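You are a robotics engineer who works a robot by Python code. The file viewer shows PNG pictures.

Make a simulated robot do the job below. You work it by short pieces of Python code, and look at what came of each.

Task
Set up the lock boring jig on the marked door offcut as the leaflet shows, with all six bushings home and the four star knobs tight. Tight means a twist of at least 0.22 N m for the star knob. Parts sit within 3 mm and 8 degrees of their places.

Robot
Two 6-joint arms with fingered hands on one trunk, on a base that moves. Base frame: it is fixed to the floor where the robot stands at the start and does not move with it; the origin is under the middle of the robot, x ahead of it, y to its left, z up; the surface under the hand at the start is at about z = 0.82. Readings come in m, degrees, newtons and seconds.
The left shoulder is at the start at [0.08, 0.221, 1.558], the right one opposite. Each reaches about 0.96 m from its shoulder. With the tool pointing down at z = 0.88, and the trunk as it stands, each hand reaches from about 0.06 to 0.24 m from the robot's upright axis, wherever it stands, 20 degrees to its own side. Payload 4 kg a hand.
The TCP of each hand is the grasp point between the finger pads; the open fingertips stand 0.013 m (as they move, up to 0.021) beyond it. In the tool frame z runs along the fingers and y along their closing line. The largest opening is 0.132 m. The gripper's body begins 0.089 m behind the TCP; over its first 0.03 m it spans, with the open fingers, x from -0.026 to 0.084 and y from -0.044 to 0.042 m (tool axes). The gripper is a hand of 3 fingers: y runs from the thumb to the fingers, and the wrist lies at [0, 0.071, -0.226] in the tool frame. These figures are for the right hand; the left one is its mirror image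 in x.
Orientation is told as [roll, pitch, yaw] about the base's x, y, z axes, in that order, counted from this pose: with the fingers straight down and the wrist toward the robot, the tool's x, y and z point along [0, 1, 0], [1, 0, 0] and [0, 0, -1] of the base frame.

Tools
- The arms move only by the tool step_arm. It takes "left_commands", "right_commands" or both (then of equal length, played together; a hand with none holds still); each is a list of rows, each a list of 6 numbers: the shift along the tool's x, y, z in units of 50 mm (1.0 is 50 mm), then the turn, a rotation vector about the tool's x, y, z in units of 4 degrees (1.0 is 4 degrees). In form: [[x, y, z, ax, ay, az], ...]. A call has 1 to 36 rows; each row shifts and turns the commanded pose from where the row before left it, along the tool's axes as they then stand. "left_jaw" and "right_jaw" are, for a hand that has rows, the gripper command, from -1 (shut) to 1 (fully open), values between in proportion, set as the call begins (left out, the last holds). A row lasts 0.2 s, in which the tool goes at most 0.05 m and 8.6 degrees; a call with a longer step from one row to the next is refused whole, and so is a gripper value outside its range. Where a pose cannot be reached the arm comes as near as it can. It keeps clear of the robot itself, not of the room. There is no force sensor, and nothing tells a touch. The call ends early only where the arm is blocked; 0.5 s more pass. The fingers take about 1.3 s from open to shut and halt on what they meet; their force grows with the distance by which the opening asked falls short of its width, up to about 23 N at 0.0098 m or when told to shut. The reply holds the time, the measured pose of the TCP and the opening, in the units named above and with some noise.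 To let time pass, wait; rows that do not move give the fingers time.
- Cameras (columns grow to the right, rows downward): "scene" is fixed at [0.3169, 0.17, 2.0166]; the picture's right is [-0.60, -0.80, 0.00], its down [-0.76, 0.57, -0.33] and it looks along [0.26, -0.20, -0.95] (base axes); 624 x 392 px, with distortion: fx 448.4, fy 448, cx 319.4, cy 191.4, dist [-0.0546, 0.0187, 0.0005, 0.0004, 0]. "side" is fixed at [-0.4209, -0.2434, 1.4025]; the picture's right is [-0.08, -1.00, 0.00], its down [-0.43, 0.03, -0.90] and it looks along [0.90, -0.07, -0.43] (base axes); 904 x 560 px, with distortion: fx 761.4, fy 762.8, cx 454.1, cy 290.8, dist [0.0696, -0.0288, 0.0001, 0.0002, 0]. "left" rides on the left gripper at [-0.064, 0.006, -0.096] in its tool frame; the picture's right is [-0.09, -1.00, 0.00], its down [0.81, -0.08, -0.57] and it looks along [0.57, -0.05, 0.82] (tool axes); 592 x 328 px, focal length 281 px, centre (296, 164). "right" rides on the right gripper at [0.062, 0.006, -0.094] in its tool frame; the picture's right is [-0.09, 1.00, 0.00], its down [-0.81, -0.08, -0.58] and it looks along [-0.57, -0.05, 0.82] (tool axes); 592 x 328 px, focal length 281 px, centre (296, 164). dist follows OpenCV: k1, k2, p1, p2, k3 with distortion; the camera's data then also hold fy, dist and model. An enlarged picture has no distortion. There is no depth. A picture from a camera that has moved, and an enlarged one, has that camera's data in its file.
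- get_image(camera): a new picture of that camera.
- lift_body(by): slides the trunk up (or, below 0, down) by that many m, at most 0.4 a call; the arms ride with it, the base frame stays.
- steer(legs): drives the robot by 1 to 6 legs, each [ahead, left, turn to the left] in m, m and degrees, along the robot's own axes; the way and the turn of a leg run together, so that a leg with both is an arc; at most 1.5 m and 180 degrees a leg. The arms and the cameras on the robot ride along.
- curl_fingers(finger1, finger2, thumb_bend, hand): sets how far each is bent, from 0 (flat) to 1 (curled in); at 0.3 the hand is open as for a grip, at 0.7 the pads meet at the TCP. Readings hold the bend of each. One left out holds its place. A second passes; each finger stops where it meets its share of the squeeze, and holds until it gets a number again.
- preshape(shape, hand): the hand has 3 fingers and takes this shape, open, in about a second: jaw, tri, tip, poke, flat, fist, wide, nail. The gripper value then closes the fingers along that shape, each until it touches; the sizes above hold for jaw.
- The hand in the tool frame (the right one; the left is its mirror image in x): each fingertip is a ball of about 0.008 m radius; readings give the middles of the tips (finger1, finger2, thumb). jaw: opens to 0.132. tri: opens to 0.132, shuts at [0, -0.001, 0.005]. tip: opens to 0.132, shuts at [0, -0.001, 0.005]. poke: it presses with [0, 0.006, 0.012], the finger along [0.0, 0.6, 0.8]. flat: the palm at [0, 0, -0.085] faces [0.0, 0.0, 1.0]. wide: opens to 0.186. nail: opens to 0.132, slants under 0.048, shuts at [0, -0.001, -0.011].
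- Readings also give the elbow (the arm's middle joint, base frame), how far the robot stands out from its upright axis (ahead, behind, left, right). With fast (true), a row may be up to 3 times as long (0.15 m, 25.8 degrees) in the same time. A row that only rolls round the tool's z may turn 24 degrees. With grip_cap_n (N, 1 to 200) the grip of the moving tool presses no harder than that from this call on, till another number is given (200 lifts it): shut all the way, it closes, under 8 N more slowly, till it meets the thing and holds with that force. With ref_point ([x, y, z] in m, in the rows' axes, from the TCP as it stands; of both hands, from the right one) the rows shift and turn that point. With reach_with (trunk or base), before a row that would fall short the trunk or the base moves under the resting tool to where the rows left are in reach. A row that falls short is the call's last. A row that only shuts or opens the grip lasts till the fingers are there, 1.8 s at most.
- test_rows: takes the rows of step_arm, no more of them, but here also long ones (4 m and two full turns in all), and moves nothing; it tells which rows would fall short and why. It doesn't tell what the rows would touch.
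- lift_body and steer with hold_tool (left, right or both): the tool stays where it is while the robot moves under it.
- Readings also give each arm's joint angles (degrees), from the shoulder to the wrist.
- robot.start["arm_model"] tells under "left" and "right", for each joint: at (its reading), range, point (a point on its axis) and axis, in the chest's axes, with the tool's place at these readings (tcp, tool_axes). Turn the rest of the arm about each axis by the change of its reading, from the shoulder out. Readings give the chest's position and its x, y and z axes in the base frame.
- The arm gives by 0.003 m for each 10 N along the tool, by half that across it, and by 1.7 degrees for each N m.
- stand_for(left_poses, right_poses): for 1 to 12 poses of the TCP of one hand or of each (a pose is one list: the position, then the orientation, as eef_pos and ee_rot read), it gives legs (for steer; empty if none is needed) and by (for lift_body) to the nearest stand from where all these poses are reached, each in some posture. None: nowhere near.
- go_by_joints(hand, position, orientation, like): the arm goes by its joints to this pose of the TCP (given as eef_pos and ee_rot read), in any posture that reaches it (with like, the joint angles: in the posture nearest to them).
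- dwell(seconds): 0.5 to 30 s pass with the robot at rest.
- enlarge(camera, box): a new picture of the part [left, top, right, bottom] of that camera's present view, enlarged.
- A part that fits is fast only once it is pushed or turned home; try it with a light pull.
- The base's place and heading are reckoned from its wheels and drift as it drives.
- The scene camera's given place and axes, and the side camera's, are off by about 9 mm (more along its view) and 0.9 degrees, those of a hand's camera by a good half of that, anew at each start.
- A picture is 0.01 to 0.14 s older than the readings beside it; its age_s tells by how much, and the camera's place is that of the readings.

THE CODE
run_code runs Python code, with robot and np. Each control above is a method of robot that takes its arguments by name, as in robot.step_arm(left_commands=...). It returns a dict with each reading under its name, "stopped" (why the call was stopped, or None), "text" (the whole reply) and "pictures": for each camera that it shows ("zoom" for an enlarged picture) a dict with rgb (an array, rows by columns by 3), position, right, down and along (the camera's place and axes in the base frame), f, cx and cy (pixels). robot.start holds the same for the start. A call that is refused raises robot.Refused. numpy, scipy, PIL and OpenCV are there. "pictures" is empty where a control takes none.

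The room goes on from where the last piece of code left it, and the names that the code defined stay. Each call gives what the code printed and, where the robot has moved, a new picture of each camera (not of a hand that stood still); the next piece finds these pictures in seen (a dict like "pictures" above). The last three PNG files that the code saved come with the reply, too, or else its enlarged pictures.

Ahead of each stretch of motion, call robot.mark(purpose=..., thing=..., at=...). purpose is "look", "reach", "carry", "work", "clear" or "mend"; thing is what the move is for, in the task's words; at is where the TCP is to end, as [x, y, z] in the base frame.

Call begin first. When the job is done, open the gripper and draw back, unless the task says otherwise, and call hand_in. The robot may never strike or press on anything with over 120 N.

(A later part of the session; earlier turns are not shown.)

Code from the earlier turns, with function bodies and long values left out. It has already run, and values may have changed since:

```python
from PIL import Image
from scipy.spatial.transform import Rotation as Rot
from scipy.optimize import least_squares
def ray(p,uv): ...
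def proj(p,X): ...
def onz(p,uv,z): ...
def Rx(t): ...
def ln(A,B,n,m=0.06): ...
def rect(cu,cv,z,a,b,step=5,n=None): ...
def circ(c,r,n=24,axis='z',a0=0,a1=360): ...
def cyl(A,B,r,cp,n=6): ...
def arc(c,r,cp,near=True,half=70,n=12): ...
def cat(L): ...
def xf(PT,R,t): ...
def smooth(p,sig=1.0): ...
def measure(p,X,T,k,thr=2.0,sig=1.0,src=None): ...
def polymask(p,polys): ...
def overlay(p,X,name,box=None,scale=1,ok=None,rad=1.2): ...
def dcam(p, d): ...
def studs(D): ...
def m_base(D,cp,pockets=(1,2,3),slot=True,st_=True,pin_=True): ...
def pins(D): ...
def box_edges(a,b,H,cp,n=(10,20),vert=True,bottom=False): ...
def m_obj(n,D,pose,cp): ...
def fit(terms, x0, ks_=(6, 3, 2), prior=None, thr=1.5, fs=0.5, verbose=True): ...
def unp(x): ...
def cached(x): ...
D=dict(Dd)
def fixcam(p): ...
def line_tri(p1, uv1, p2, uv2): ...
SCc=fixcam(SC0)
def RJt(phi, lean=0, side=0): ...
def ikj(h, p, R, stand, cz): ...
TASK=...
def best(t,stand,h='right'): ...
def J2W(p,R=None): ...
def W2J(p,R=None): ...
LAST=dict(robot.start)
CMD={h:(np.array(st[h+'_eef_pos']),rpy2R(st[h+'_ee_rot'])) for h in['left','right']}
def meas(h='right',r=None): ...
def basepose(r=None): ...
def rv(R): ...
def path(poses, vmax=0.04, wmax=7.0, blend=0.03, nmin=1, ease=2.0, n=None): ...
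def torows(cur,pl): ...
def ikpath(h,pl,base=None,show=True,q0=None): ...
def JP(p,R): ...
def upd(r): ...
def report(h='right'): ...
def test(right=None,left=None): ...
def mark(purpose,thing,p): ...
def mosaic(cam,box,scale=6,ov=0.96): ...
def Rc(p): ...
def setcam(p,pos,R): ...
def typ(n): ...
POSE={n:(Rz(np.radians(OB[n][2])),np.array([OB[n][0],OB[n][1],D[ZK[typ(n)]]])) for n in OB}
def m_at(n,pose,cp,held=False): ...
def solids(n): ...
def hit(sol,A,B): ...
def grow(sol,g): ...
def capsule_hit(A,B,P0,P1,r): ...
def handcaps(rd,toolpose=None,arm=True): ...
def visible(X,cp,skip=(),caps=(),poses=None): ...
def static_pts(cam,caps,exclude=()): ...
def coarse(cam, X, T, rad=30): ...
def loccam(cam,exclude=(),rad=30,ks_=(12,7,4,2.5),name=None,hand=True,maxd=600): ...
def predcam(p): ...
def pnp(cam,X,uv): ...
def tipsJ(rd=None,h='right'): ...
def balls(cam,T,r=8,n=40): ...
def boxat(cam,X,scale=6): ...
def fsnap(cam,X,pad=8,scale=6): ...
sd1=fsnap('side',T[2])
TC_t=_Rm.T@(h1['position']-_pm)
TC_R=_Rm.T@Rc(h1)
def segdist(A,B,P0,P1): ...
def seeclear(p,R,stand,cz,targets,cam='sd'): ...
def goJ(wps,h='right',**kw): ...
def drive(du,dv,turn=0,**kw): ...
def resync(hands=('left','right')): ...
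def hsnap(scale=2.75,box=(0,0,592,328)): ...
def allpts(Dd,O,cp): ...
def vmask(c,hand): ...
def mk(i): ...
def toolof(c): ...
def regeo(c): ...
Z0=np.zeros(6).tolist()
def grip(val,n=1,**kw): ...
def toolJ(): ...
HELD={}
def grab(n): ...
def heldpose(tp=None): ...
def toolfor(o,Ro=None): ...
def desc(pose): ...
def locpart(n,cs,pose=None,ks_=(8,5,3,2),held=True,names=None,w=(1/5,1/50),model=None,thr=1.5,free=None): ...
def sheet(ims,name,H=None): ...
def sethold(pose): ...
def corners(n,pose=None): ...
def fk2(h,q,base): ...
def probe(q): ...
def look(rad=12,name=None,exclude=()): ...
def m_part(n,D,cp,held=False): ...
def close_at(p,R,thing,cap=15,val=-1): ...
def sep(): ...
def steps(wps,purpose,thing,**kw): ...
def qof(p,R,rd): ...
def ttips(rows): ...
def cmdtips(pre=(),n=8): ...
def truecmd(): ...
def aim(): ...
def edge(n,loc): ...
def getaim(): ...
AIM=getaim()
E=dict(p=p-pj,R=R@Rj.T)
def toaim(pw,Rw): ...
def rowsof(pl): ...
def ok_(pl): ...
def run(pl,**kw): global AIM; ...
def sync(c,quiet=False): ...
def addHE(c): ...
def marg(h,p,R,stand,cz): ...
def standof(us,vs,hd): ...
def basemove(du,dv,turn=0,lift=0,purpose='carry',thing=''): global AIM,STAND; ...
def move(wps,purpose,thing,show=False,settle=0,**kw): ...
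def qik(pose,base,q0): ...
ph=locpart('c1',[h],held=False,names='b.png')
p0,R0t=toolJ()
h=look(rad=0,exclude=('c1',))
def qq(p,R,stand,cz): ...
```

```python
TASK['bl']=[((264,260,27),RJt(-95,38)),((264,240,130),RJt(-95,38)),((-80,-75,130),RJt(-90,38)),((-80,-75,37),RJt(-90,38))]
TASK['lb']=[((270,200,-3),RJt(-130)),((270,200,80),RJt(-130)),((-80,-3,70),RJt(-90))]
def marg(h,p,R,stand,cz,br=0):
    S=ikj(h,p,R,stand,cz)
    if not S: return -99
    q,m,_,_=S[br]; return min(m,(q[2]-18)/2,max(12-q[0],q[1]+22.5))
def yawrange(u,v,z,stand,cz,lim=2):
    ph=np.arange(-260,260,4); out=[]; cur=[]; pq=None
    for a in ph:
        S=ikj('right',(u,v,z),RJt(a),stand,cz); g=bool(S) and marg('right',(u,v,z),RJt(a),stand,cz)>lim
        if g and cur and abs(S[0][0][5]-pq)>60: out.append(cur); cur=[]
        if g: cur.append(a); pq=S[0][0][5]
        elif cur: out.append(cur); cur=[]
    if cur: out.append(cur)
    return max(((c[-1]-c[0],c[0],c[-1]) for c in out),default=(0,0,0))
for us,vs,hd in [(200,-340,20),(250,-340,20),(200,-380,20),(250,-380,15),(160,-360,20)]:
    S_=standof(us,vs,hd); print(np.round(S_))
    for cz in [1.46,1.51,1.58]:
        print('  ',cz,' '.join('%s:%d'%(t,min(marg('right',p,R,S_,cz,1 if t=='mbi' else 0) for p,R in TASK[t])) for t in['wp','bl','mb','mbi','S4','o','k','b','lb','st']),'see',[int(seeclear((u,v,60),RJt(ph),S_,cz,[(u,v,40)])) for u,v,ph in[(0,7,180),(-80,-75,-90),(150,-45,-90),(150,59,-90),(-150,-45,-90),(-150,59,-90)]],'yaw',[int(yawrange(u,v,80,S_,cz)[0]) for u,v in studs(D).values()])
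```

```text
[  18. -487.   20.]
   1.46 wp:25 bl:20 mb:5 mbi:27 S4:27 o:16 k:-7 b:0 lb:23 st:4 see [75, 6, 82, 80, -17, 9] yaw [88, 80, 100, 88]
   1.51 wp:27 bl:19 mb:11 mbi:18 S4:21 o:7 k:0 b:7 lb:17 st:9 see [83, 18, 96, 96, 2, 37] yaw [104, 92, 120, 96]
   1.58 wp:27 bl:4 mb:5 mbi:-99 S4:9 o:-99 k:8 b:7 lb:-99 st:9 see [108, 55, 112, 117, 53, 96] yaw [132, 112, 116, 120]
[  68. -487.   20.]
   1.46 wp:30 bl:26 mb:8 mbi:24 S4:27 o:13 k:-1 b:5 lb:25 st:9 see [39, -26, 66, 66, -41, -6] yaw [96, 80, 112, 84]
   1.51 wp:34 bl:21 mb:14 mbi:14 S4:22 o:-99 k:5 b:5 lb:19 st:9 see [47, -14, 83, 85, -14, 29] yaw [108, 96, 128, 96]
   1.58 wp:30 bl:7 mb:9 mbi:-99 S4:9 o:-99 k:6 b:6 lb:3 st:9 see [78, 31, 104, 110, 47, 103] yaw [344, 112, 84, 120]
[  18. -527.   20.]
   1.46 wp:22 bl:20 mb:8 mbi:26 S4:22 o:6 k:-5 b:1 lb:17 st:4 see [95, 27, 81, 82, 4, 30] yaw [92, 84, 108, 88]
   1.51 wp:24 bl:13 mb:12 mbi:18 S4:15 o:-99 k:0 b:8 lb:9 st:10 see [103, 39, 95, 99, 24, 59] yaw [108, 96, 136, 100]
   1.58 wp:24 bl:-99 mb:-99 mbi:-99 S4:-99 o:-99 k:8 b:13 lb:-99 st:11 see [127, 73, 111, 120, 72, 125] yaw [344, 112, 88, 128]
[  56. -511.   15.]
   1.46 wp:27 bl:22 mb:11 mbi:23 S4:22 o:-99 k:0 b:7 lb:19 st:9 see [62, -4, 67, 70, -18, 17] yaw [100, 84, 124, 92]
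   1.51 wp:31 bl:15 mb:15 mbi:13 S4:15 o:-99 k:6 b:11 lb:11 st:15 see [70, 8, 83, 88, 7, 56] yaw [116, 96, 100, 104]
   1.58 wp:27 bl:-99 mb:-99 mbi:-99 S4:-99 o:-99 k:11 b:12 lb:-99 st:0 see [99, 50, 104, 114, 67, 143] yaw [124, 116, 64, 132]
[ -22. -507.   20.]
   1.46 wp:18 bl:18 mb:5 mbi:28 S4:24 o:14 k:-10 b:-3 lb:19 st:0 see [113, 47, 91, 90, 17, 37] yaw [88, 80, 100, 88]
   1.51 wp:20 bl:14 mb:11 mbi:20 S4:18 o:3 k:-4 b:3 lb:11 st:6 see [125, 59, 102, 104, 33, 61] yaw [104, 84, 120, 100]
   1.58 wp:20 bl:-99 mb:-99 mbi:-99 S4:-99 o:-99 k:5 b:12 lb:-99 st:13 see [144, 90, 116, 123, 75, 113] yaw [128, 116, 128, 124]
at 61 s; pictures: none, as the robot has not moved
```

```python
E['p']=np.array([0.3,0.3,-0.4]); E['R']=Rot.from_rotvec(np.radians([0.15,-0.08,0.12])).as_matrix(); pj,Rj=W2J(*AIM); CMD['right']=JP(pj+E['p'],E['R']@Rj)
p0,R0t=toolJ()
r=move([((p0[0],p0[1],105),R0t),((-243.5,-61.7,105),RJt(180-0.16))],'reach','door offcut',vmax=0.042,blend=0.03,show=True)
basemove(-265,40,purpose='reach',thing='door offcut')
r=robot.preshape(shape='wide',hand='right'); upd(r); report()
h=look(rad=24,name='a.png')
```

```text
right 13 rows; q min [ -21.  -16.   72.  -38.  -84. -142.] max [  16.   23.  115.  -24.  -57. -107.] step 7.0 unreach 0
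t=64.1 right jig [-243.6  -62.9  105.7] err(jig mm) [-0.1 -1.2  0.7] rot err [ 0.1  -0.3  -0.01] w 0.1318 tips [[12.4, 73.9, 4.7], [-11.6, 74.7, 5.0], [0.3, -74.1, 5.7]] q [ -21.5   22.7   72.9  -38.2  -83.2 -107. ] chest 1.5117 stopped None
legs [0.2312 0.1355]
time: 67.0 None [0.3151, 0.2644, -0.4]
t=67.0 right jig [-504.9  -15.1  105.1] err(jig mm) [ 0.3 -0.9 -0.2] rot err [-0.17  0.08 -0.05] w 0.1318 tips [[12.4, 73.9, 4.7], [-11.6, 74.7, 5.0], [0.3, -74.1, 5.7]] q [ -21.5   22.6   73.   -38.2  -83.2 -106.9] chest 1.5119 stopped None
t=67.9 right jig [-505.8  -14.8  105.2] err(jig mm) [-0.6 -0.6 -0.1] rot err [-0.17 -0.02 -0.05] w 0.1858 tips [[12.6, 101.0, -11.4], [-12.2, 100.4, -12.2], [0.8, -102.5, -12.9]] q [ -21.5   22.6   72.9  -38.2  -83.2 -106.9] chest 1.5112 stopped None
loccam n 85 inl 83 med 0.08 sd [0.39 0.36 0.11 1.63 1.24 0.46]
tool (vision) [-506.51  -13.68  104.44] y-heading 179.69 z [ 0.0003  0.0016 -1.    ] E [-0.97  0.83 -1.26] [ 0.07 -0.01  0.12]
at 68 s; pictures: scene, right, left, side, a.png
```

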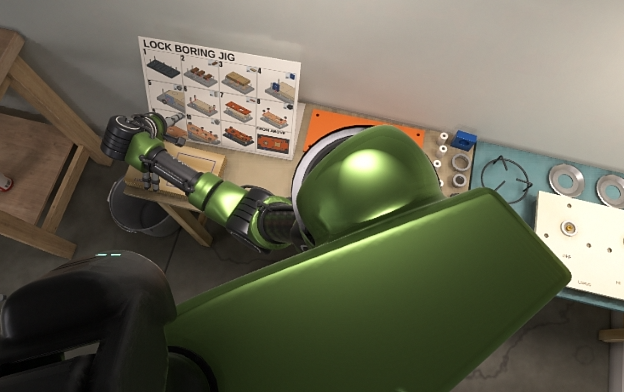

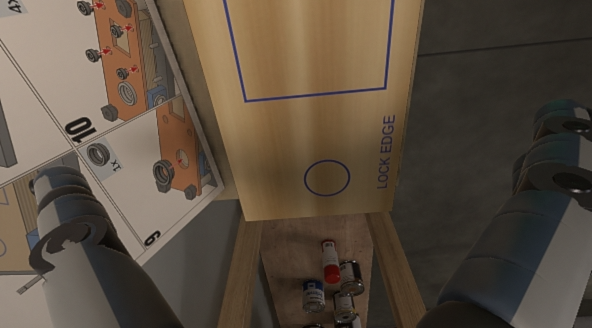

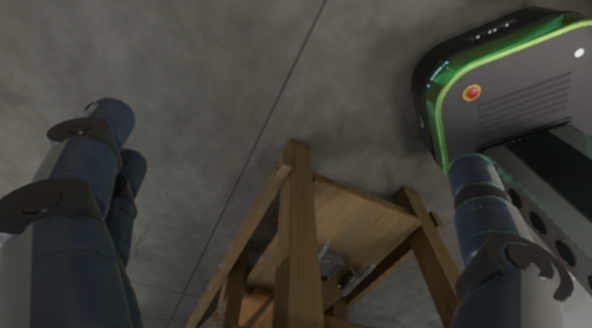

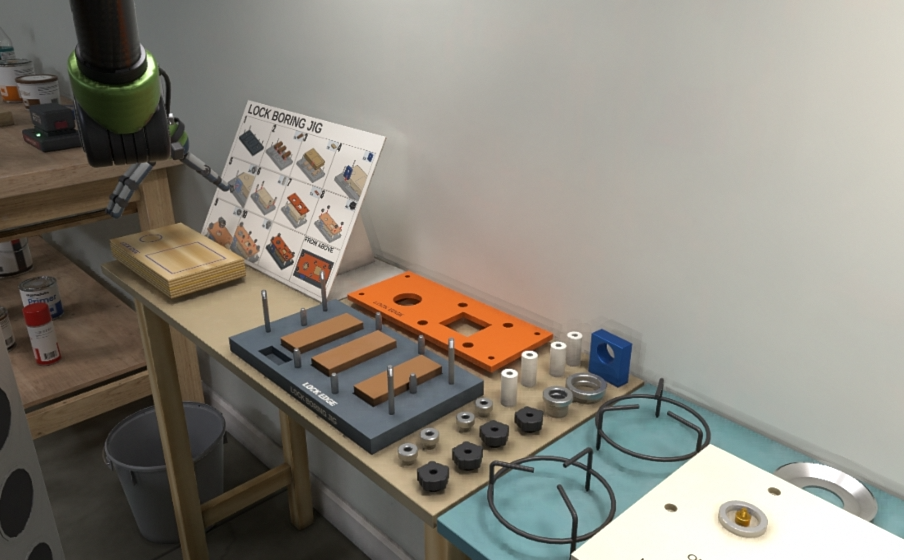

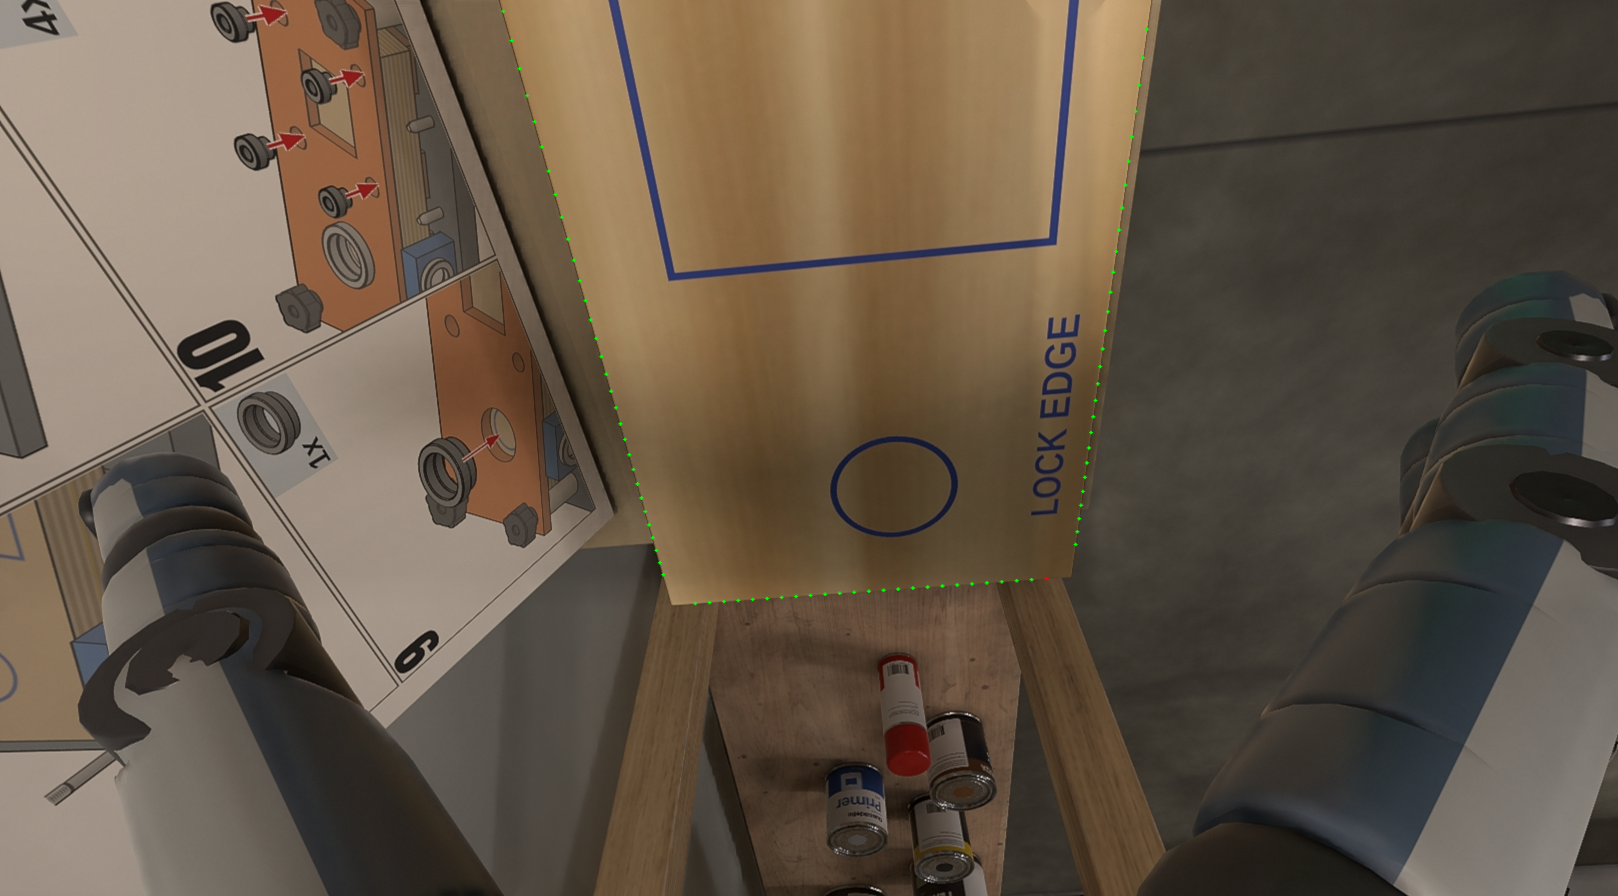

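```python
Ro,oo=POSE['w']
print(((onz(h,[(671,277),(1053,242),(894,486),(833,490),(955,483)],23.05)-oo)@Ro).round(1), ((onz(SCc,[(654,406),(586,602)],23.05)-oo)@Ro).round(1))
D.update(wr0=-5,wr1=104,wr2=-53,wr3=46,wcu=-80,wcv=-10,wcr=20,wlw=1.0)
_old3=m_part
def m_part(n,D,cp,held=False):
    if n=='w':
        L=rect(0,0,0,D['wL'],D['wW'],n=(40,25))
        a,b=249.8,139.8; c=[(-a/2,-b/2),(a/2,-b/2),(a/2,b/2),(-a/2,b/2)]; vis=[cp[1]<-b/2,cp[0]>a/2,cp[1]>b/2,cp[0]<-a/2]
        L+=[ln((*c[i],0),(*c[i],-35),6,0.1) for i in range(4) if vis[i]!=vis[i-1]]
        if held: L+=[ln((*c[i],-D['wH']),(*c[(i+1)%4],-D['wH']),20) for i in range(4) if vis[i]]
        if np.linalg.norm(cp)<400:
            for g in(1,-1): L+=rect((D['wr0']+D['wr1'])/2,(D['wr2']+D['wr3'])/2,0,D['wr1']-D['wr0']+2*g*D['wlw'],D['wr3']-D['wr2']+2*g*D['wlw'],n=(14,14))+[circ((D['wcu'],D['wcv'],0),D['wcr']+g*D['wlw'],20)]
        return cat(L)
    return _old3(n,D,cp,held)
hW1=h
g=np.array([*POSE['w'][1][:2],18.5]); Rg=RJt(180-0.16)
r=move([(g+[0,0,40],Rg),(g,Rg)],'reach','door offcut',vmax=0.025,blend=0.015,right_jaw=0.72,settle=1)
hh=hsnap(); X,T=m_at('w',POSE['w'],hh['position']); overlay(hh,X,'a.png'); T=tipsJ(); s_=fsnap('side',T); overlay(s_,balls(s_,T),'b.png');
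```

```text
[[ -4.1  45.5   0. ]
 [ -4.3 -53.    0. ]
 [-79.  -10.2   0. ]
 [-78.7   8.9   0. ]
 [-79.7 -29.2   0. ]] [[104.4  45.7   0. ]
 [104.5 -52.6   0. ]]
t=69.6 right jig [-508.7  -22.7   19.5] err(jig mm) [-0.2 -1.   1. ] rot err [-0.  -0.1 -0.1] w 0.1583 tips [[12.7, 88.2, -3.3], [-11.7, 86.9, -2.7], [0.0, -88.2, -4.7]] q [-22.3  25.2  54.5 -40.6 -71.4 -96. ] chest 1.5112 stopped None
at 70 s; pictures: scene, right, side, a.png, b.png
```

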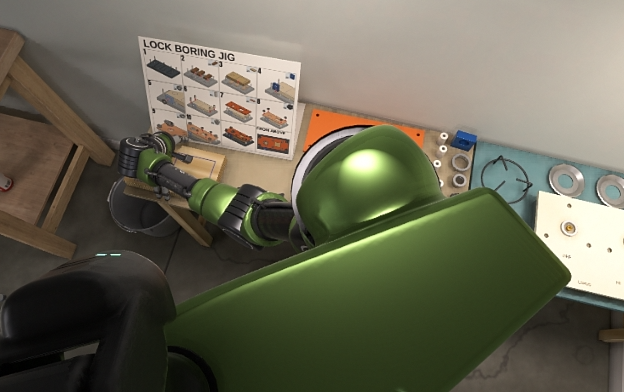

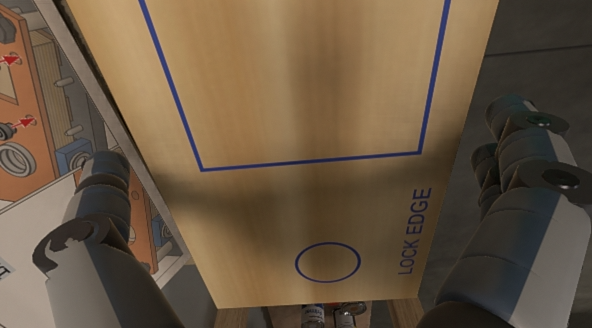

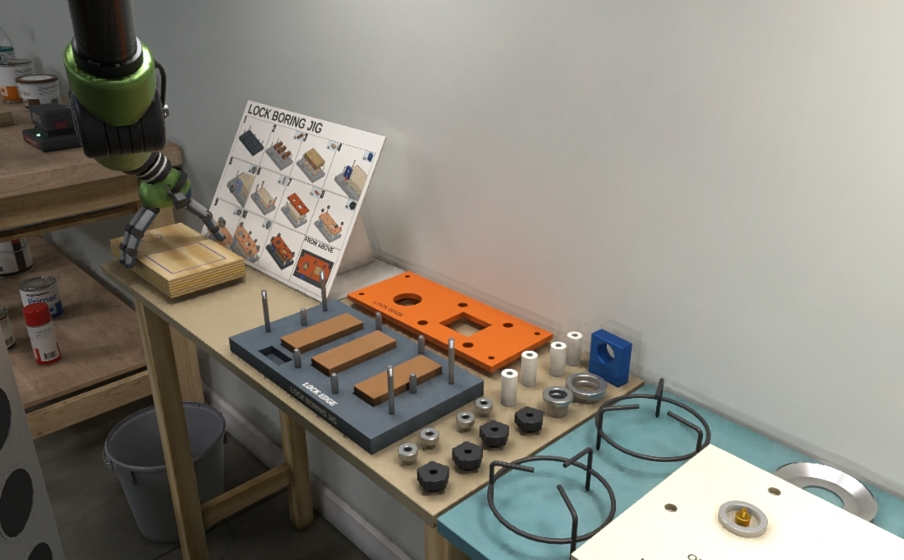

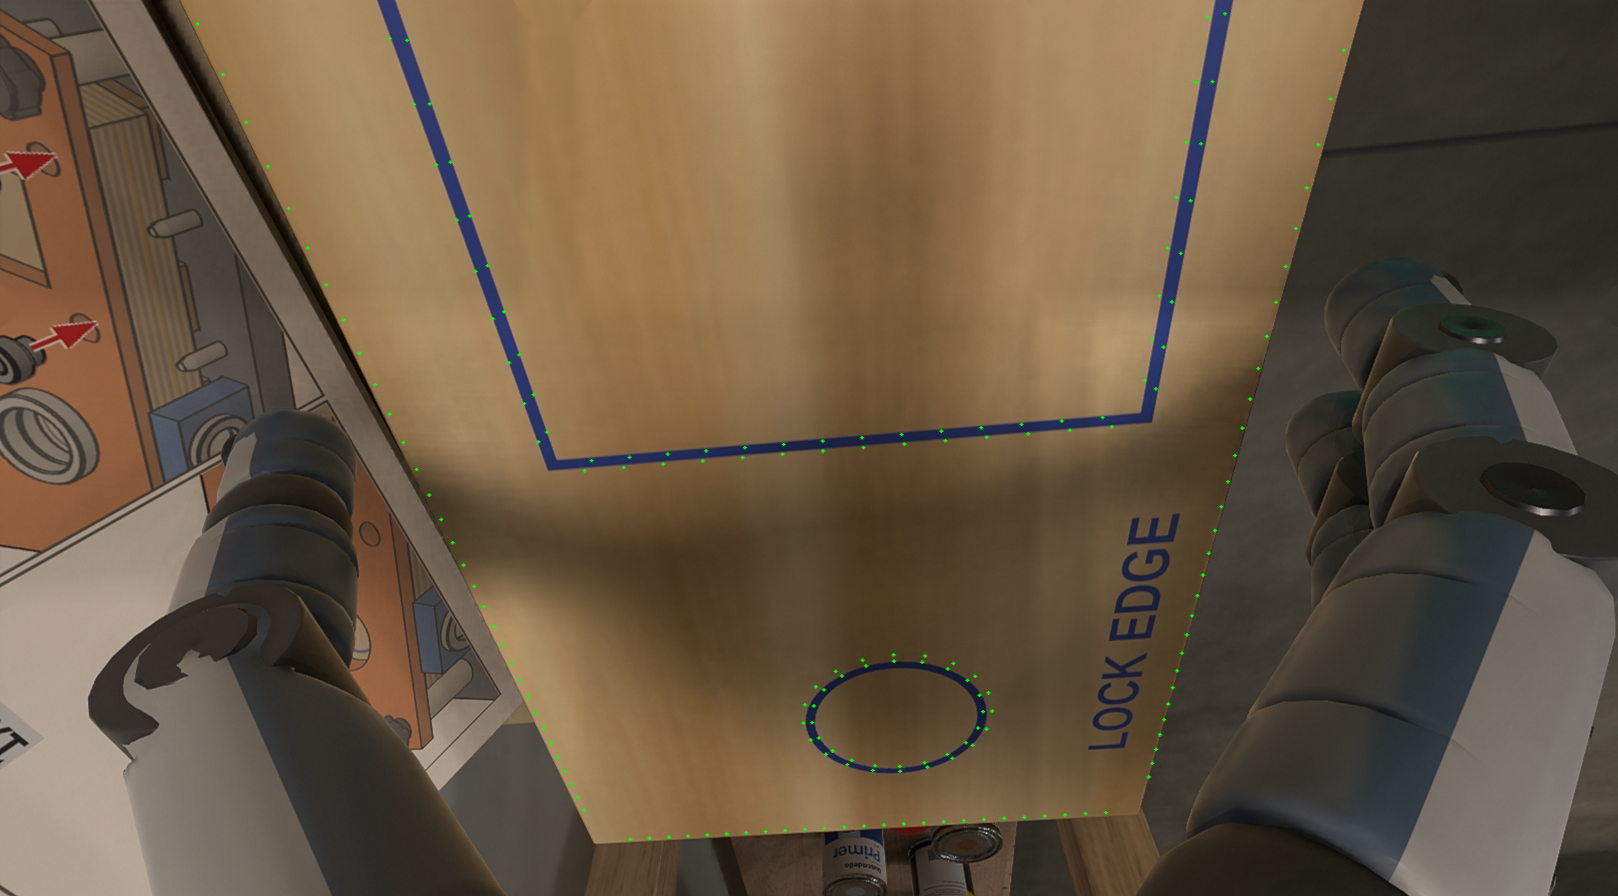

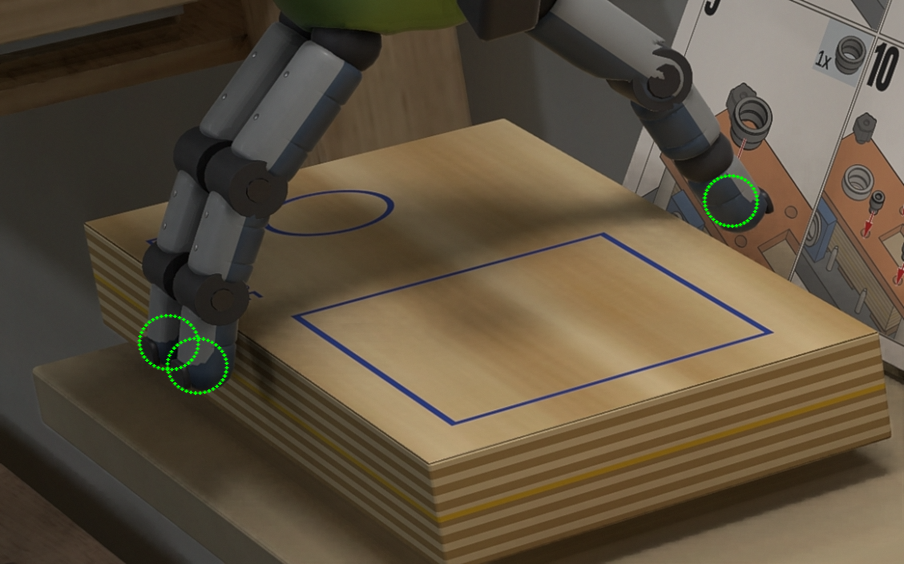

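```python
D.update(wr0=-4.2,wr1=104.4,wr2=-53,wr3=45.5,wcu=-79,wcv=-10.1,wcr=19.1,wlw=0.9)
hW2=pnp(hh,np.array([(-4.2,45.5,0),(-4.2,-53,0),(-79,-10.1,0),(-124.5,69.4,0),(-124.5,-69.4,0)])@Ro.T+oo,np.array([(552,465),(1148,417),(896,717),(594,843),(1140,813)]))
keys=['wr0','wr2','wr3','wcu','wcv','wcr','wlw']; views=[hW1,hW2]
def mk(i):
    def f(x):
        Dd=dict(D); Dd.update({k:D[k]+x[j] for j,k in enumerate(keys)}); c=dcam(views[i],x[7+6*i:13+6*i])
        return c,xf(m_part('w',Dd,Ro.T@(views[i]['position']-oo)),Ro,oo)
    return f
x,sol,M=fit([(views[i],mk(i)) for i in range(2)],np.zeros(19),(3,2),prior=lambda x:x/3)
D.update({k:float(D[k]+x[j]) for j,k in enumerate(keys)}); print({k:round(D[k],2) for k in keys},x[7:].round(2))
hW2=dcam(hW2,x[13:19]); sync(hW2)
g=np.array([*POSE['w'][1][:2],16.3])
r=steps([(g,Rg),(g,Rg)],'reach','door offcut')
r=grip(-1,1,grip_cap_n=200); print(sep(),r['right_bend'])
```

```text
pnp rms 0.53 [-0.4  0.5 -1.6 -1.4  2.9  4.7]
k 3 n 368 med 0.108 inl 0.93
k 2 n 388 med 0.098 inl 0.98
{'wr0': -4.14, 'wr2': -52.96, 'wr3': 45.36, 'wcu': -80.25, 'wcv': -10.14, 'wcr': 18.98, 'wlw': 1.02} [ 0.01 -0.01 -0.    0.09  0.07  0.09  0.12 -0.18  0.37  0.42 -2.28  0.09]
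tool (vision) [-509.02  -21.18   19.04] y-heading 179.72 z [ 0.0002  0.0025 -1.    ] E [-1.52  1.32 -0.73] [ 0.22 -0.02  0.01]
t=70.1 right jig [-507.5  -21.7   17.6] err(jig mm) [ 1.  -0.   1.3] rot err [-0.  -0.1 -0.2] w 0.1583 tips [[12.7, 88.2, -3.3], [-11.7, 87.2, -4.1], [0.7, -89.4, -4.3]] q [-22.4  25.3  53.9 -40.7 -71.  -95.5] chest 1.5112 stopped None
t=71.6 right jig [-507.4  -22.9   17.1] err(jig mm) [ 1.1 -1.3  0.8] rot err [ 0.2 -0.  -0.2] w 0.1426 tips [[11.7, 77.1, 3.1], [-11.8, 76.6, 3.2], [0.3, -78.1, 2.5]] q [-22.4  25.2  54.  -40.9 -71.1 -95.5] chest 1.5112 stopped None
154.95 [0.27, 0.27, 0.31]
at 72 s; pictures: scene, right, side
```

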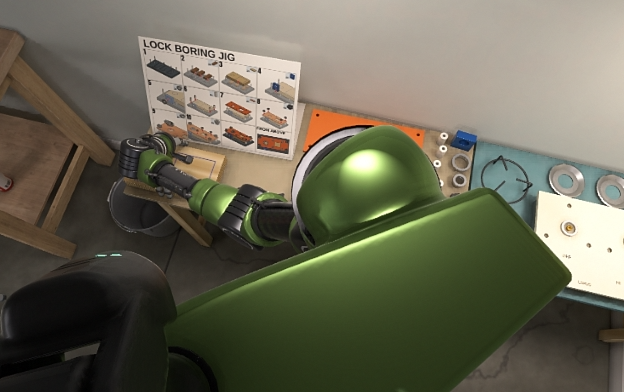

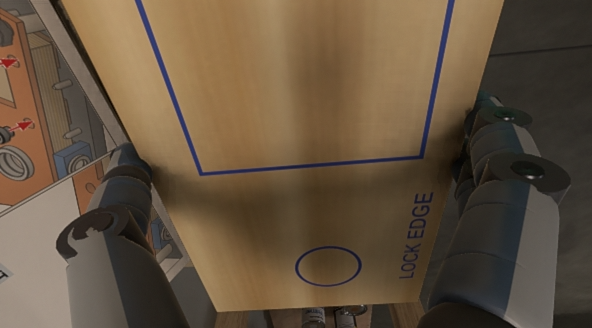

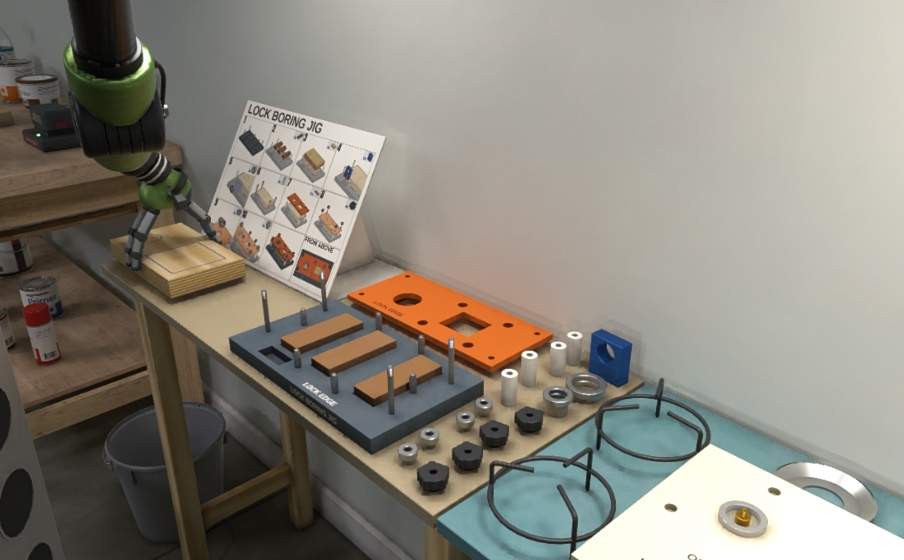

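```python
def camfromtool(c):
    p,R=toolJ(); return setcam(c,p+R@TC_t,R@TC_R)
def inhand(n,name=None,ks_=(10,6,3,2),**kw):
    c=camfromtool(hsnap()); ph=locpart(n,[c],heldpose(),ks_=ks_,names=name,**kw); sethold(ph); return c
grab('w'); c=inhand('w')
p0,R0t=toolJ()
r=move([(p0+[0,0,12],R0t)],'carry','door offcut',vmax=0.005,settle=1); print(sep())
c=inhand('w','b.png')
```

```text
w at [-508.58  -22.15   22.62] tilt/yaw(deg about u,v,z) [-0.38 -0.07 -0.02] ['160/255 med 0.11'] sd [0.03 0.02 0.02 0.54 0.21 0.25]
in hand [-0.11  0.48 -6.32] [179.6  -0.2  -0.1]
t=73.4 right jig [-509.8  -23.4   37.8] err(jig mm) [-1.3 -1.7  9.5] rot err [1.1 0.2 0.3] w 0.1174 tips [[12.1, 60.6, 8.4], [-11.9, 59.1, 7.9], [0.8, -56.8, 6.9]] q [-22.7  24.3  58.3 -41.1 -73.3 -97.7] chest 1.5109 stopped None
116.65
w at [-521.03  -21.     32.87] tilt/yaw(deg about u,v,z) [-2.79 -2.38  1.  ] ['14/227 med 0.36'] sd [0.48 0.08 0.13 2.91 1.46 1.21]
in hand [-12.57  -0.64  -4.57] [177.2  -1.8  -3.7]
at 73 s; pictures: scene, right, side, b.png
```

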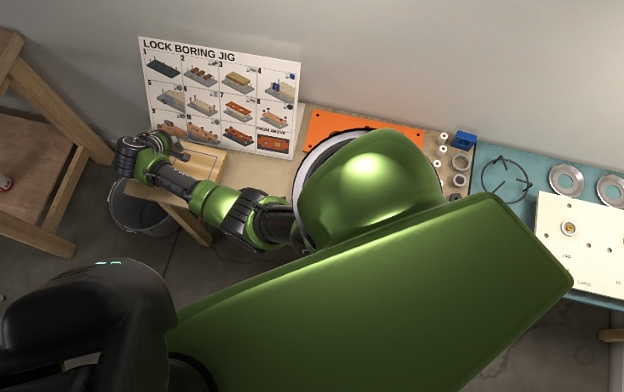

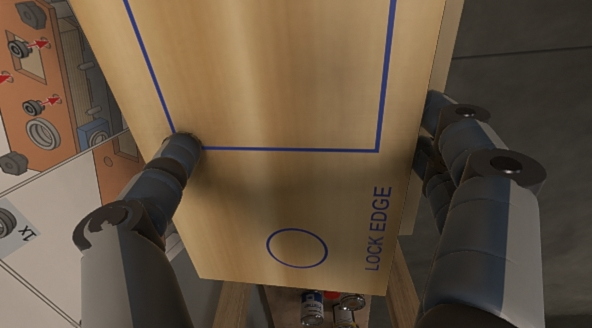

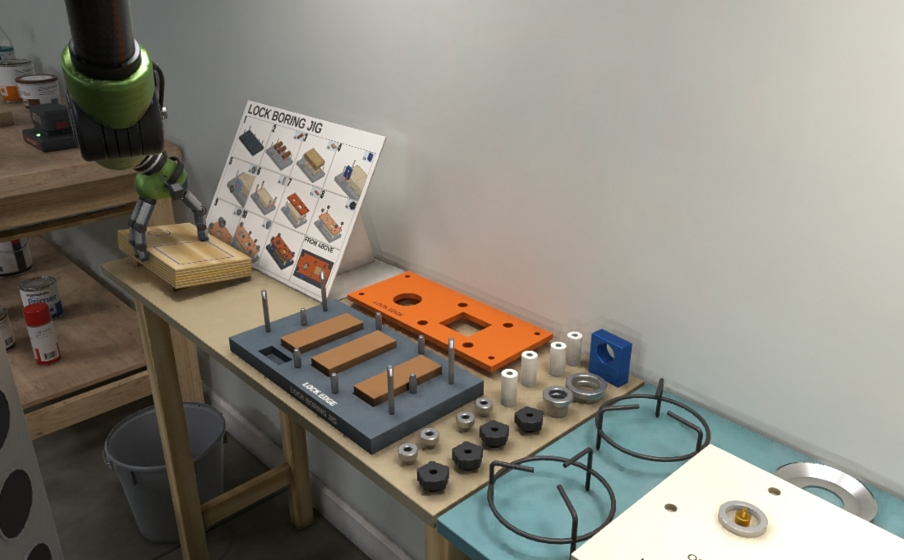

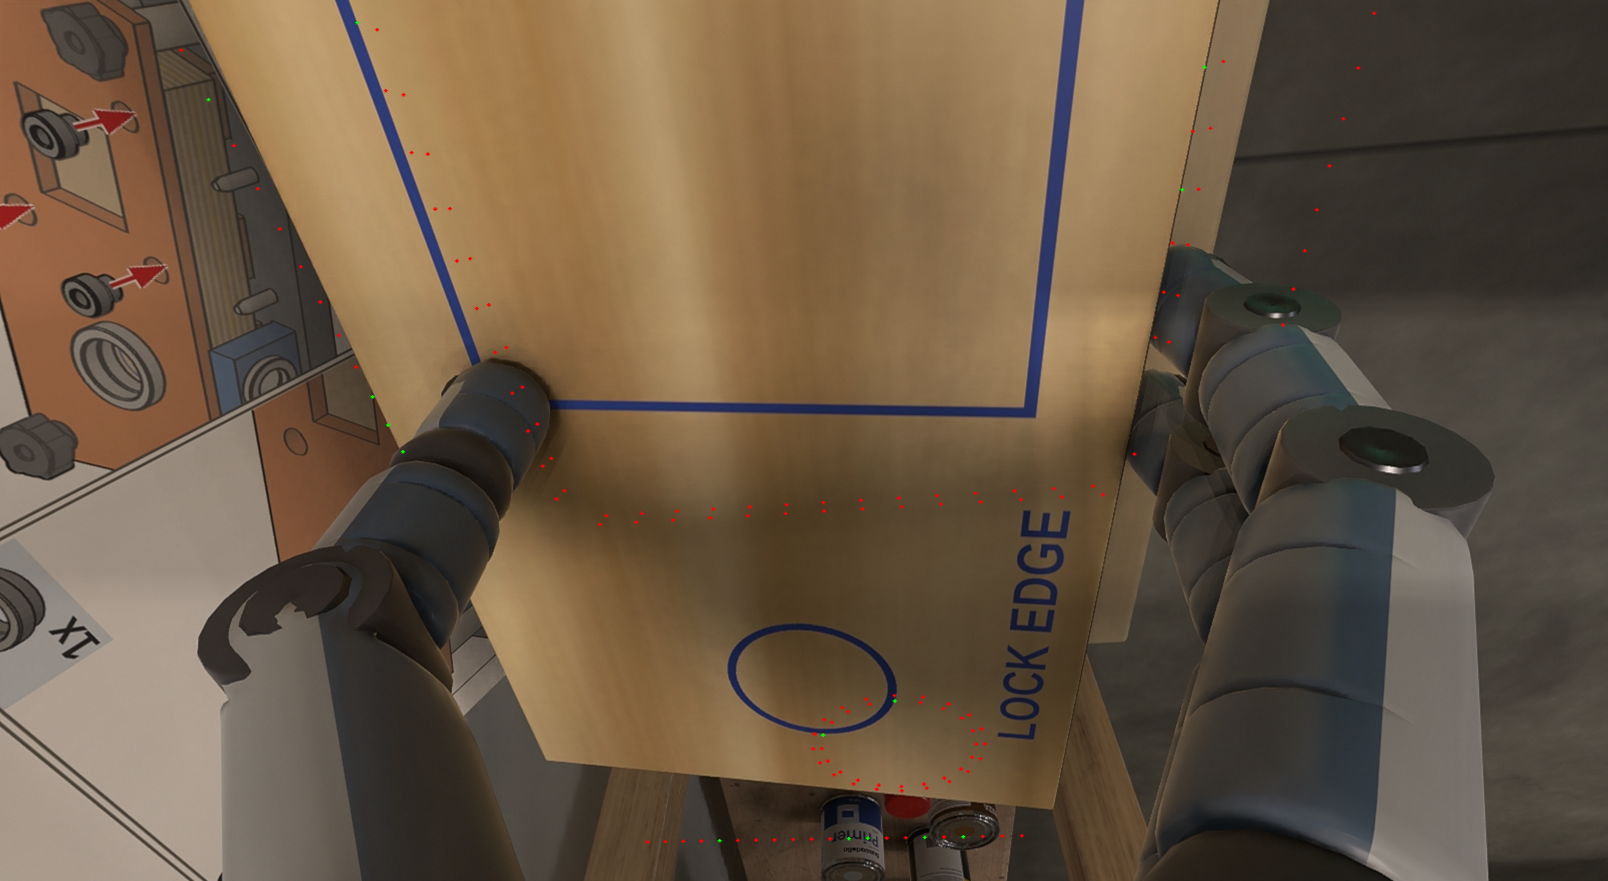

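```python
s_=fsnap('side',np.array([(-640,-110,-23),(-370,-110,-23),(-370,110,-23),(-640,110,60),(-508,-20,100)]),pad=2,scale=5); Image.fromarray(s_['rgb']).save('a.png')
cw=predcam(c) if False else None
raw=hsnap(); X=np.array([(-4.14,-52.96,0),(-80.25,-10.14,0),(-124.5,69.4,0),(-124.5,-69.4,0),(-4.14,20,0)])
uv=np.array([(1036,415),(817,683),(551,765),(1058,813)]); Image.fromarray(raw['rgb']).save('b.png'); print(LAST['right_bend'])
```

```text
[0.38, 0.39, 0.36]
at 73 s; pictures: a.png, b.png
```

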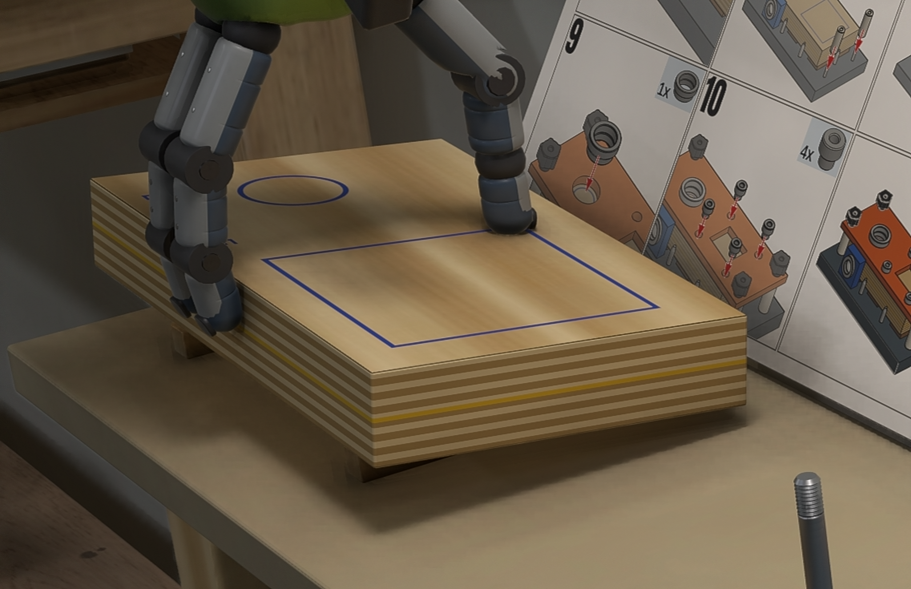

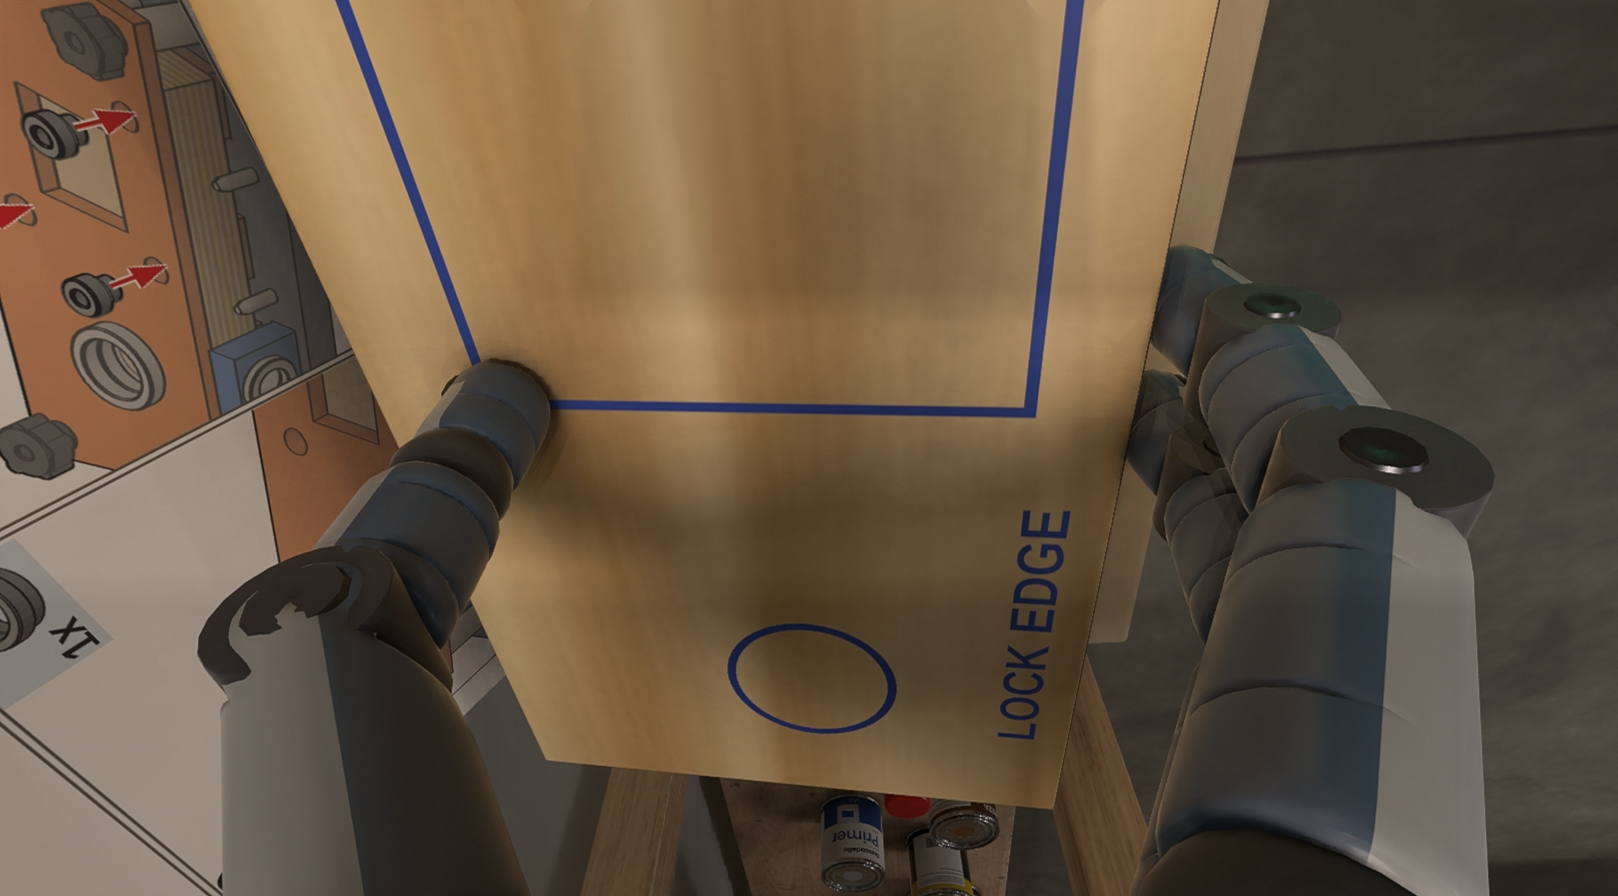

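```python
Xo=np.array([(-124.5,-69.4,0),(-124.5,69.4,0),(124.5,69.4,0),(124.5,-69.4,0),(125,-70,-35),(125,70,-35),(104.4,-53,0),(104.4,45.4,0),(-4.14,-53,0)]); uvs=np.array([(90,179),(442,139),(746,316),(372,372),(373,467),(746,405),(394,346),(657,307),(265,259)])
pm,Rm=W2J(*meas()); ch=setcam(raw,pm+Rm@TC_t,Rm@TC_R); Xh=X[:4]; uvh=np.array([(1030,412),(812,679),(547,760),(1053,808)])
def f(x):
    R=Rot.from_rotvec(x[3:]/1000).as_matrix(); return np.r_[(proj(s_,Xo@R.T+x[:3])-uvs).ravel(),(proj(ch,Xh@R.T+x[:3])-uvh).ravel()/6]
so=least_squares(f,[-508,-8,30,-150,0,0]); print(so.x,so.fun.round(1))
Pw=(Rot.from_rotvec(so.x[3:]/1000).as_matrix(),so.x[:3]); print(desc(Pw)); print(corners('w',Pw).round(0))
print('battens',onz(s_,[(187,358),(174,352),(363,481),(350,472)],-23.3))
def intool(cam,uv,x0,tp):
    p,R=tp; o=R.T@(cam['position']-p); d=ray(cam,uv)@R; return (o+d*((x0-o[...,0])/d[...,0])[...,None]).round(1)
tp1=W2J(*meas('right',sd1['rd']))
print('thumb at 132',intool(sd1,[(451,293),(412,215)],0,tp1),intool(sd1,[(352,103)],12,tp1))
print('thumb now',intool(s_,[(507,208),(500,163)],0,(pm,Rm)),intool(s_,[(501,78)],12,(pm,Rm)))
print('finger now',intool(s_,[(220,310)],12,(pm,Rm)),intool(s_,[(213,263),(211,171)],22,(pm,Rm)),intool(s_,[(252,38)],12,(pm,Rm)))
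```

```text
[-507.9373   -5.6958   28.6059 -133.5756   -2.9243  -15.1147] [ 0.8 -1.2 -1.1  0.3 -0.4 -1.5 -0.1 -1.5  0.5  1.3  1.2  0.9 -0.9  0.3  0.6  0.7 -1.6  0.3 -1.4 -0.8 -0.9 -0.3 -0.4 -0.7 -0.8 -0.7]
at [-507.94   -5.7    28.61] tilt/yaw(deg about u,v,z) [-7.65 -0.17 -0.87]
[[-382.   61.   20.]
 [-382.   57.  -15.]
 [-385.  -76.   38.]
 [-384.  -81.    4.]
 [-631.   65.   19.]
 [-631.   60.  -16.]
 [-633.  -73.   37.]
 [-633.  -77.    3.]]
battens [[-583.7879  -67.0312  -23.3   ]
 [-592.797   -68.2898  -23.3   ]
 [-434.0631  -66.4804  -23.3   ]
 [-444.3577  -66.5498  -23.3   ]]
thumb at 132 [[  0.  -72.9   6. ]
 [  0.  -66.7 -13.3]] [[ 12.  -56.1 -48. ]]
thumb now [[  0.  -57.9   7.1]
 [  0.  -58.1 -11. ]] [[ 12.  -58.6 -47.9]]
finger now [[12.  59.   9.3]] [[ 22.   61.6 -12.7]
 [ 22.   55.9 -45.9]] [[ 12.   29.1 -85.6]]
at 73 s; pictures: none, as the robot has not moved
```

```python
HELD.clear(); p0,R0t=toolJ(); piv=np.array([-508,25,-11.6]); wps=[]
for a in (1.2,3.2,5.3,7.0,7.6,7.6):
    Rr=Rx(np.radians(a)); wps.append((piv+Rr@(p0-piv)+[0,0,a/7.6*2.0],Rr@R0t))
r=steps(wps,'mend','door offcut')
s_=fsnap('side',np.array([(-640,-110,-23),(-370,-110,-23),(-370,110,-23),(-640,110,60),(-508,-20,100)]),pad=2,scale=5); Image.fromarray(s_['rgb']).save('a.png')
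```

```text
t=75.3 right jig [-509.1  -31.7   29. ] err(jig mm) [-0.7 -5.1  5.2] rot err [-0.1   0.18  0.22] w 0.0216 tips [[11.9, 11.8, 1.1], [-11.8, 12.4, 2.8], [-0.1, -1.6, -5.1]] q [-26.1  23.5  56.8 -48.4 -73.4 -91.4] chest 1.5116 stopped None
at 75 s; pictures: scene, right, side, a.png
```

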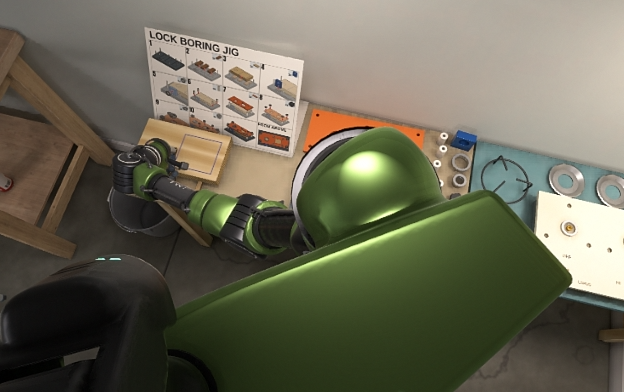

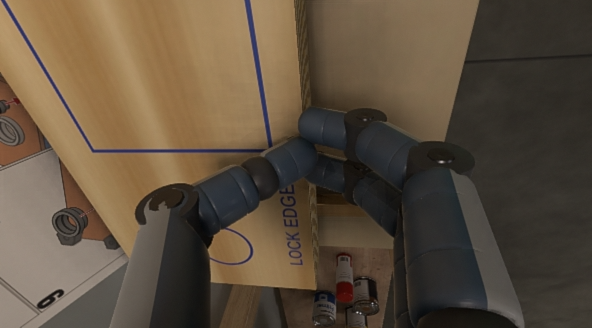

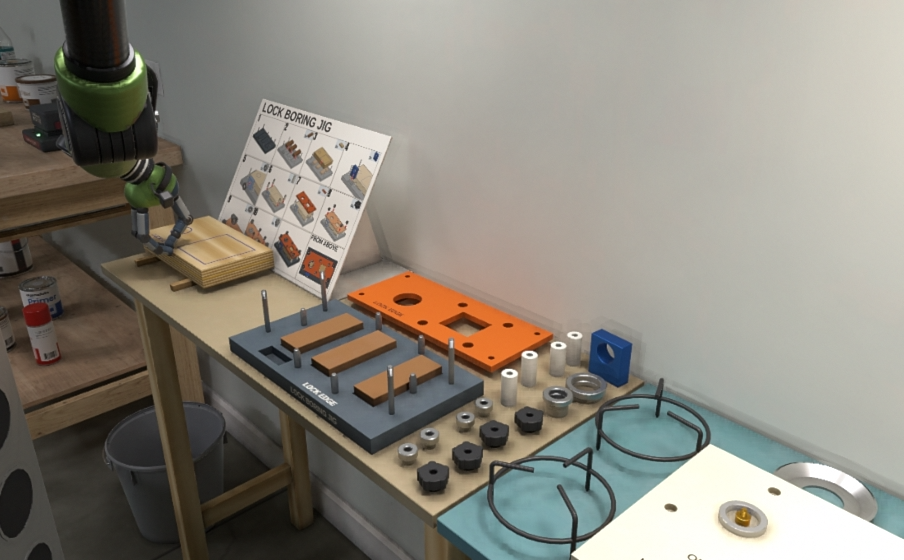

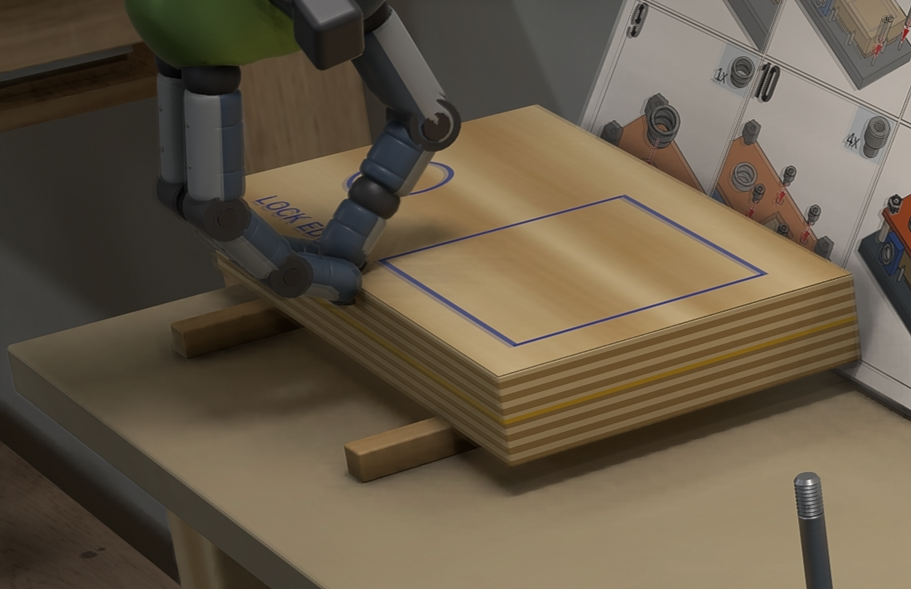

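```python
print(LAST['right_bend'],LAST['time'])
s_=fsnap('side',np.array([(-640,-110,-23),(-370,-110,-23),(-200,290,-23),(-640,250,250),(-508,-20,100)]),pad=2,scale=3.2); Image.fromarray(s_['rgb']).save('a.png')
c_=fixcam(mosaic('scene',[115,20,320,200],3.5)); Image.fromarray(c_['rgb']).save('b.png')
r=robot.test_rows(right_commands=[Z0]); print(r['text'])
```

```text
[0.69, 0.69, 0.68] 75.3
every row is in reach
right fingertips at the last pose, as now bent (base frame): [[0.908, 0.186, 0.865], [0.928, 0.2, 0.865], [0.923, 0.187, 0.872]]
at 75 s; pictures: scene, side, a.png, b.png
```

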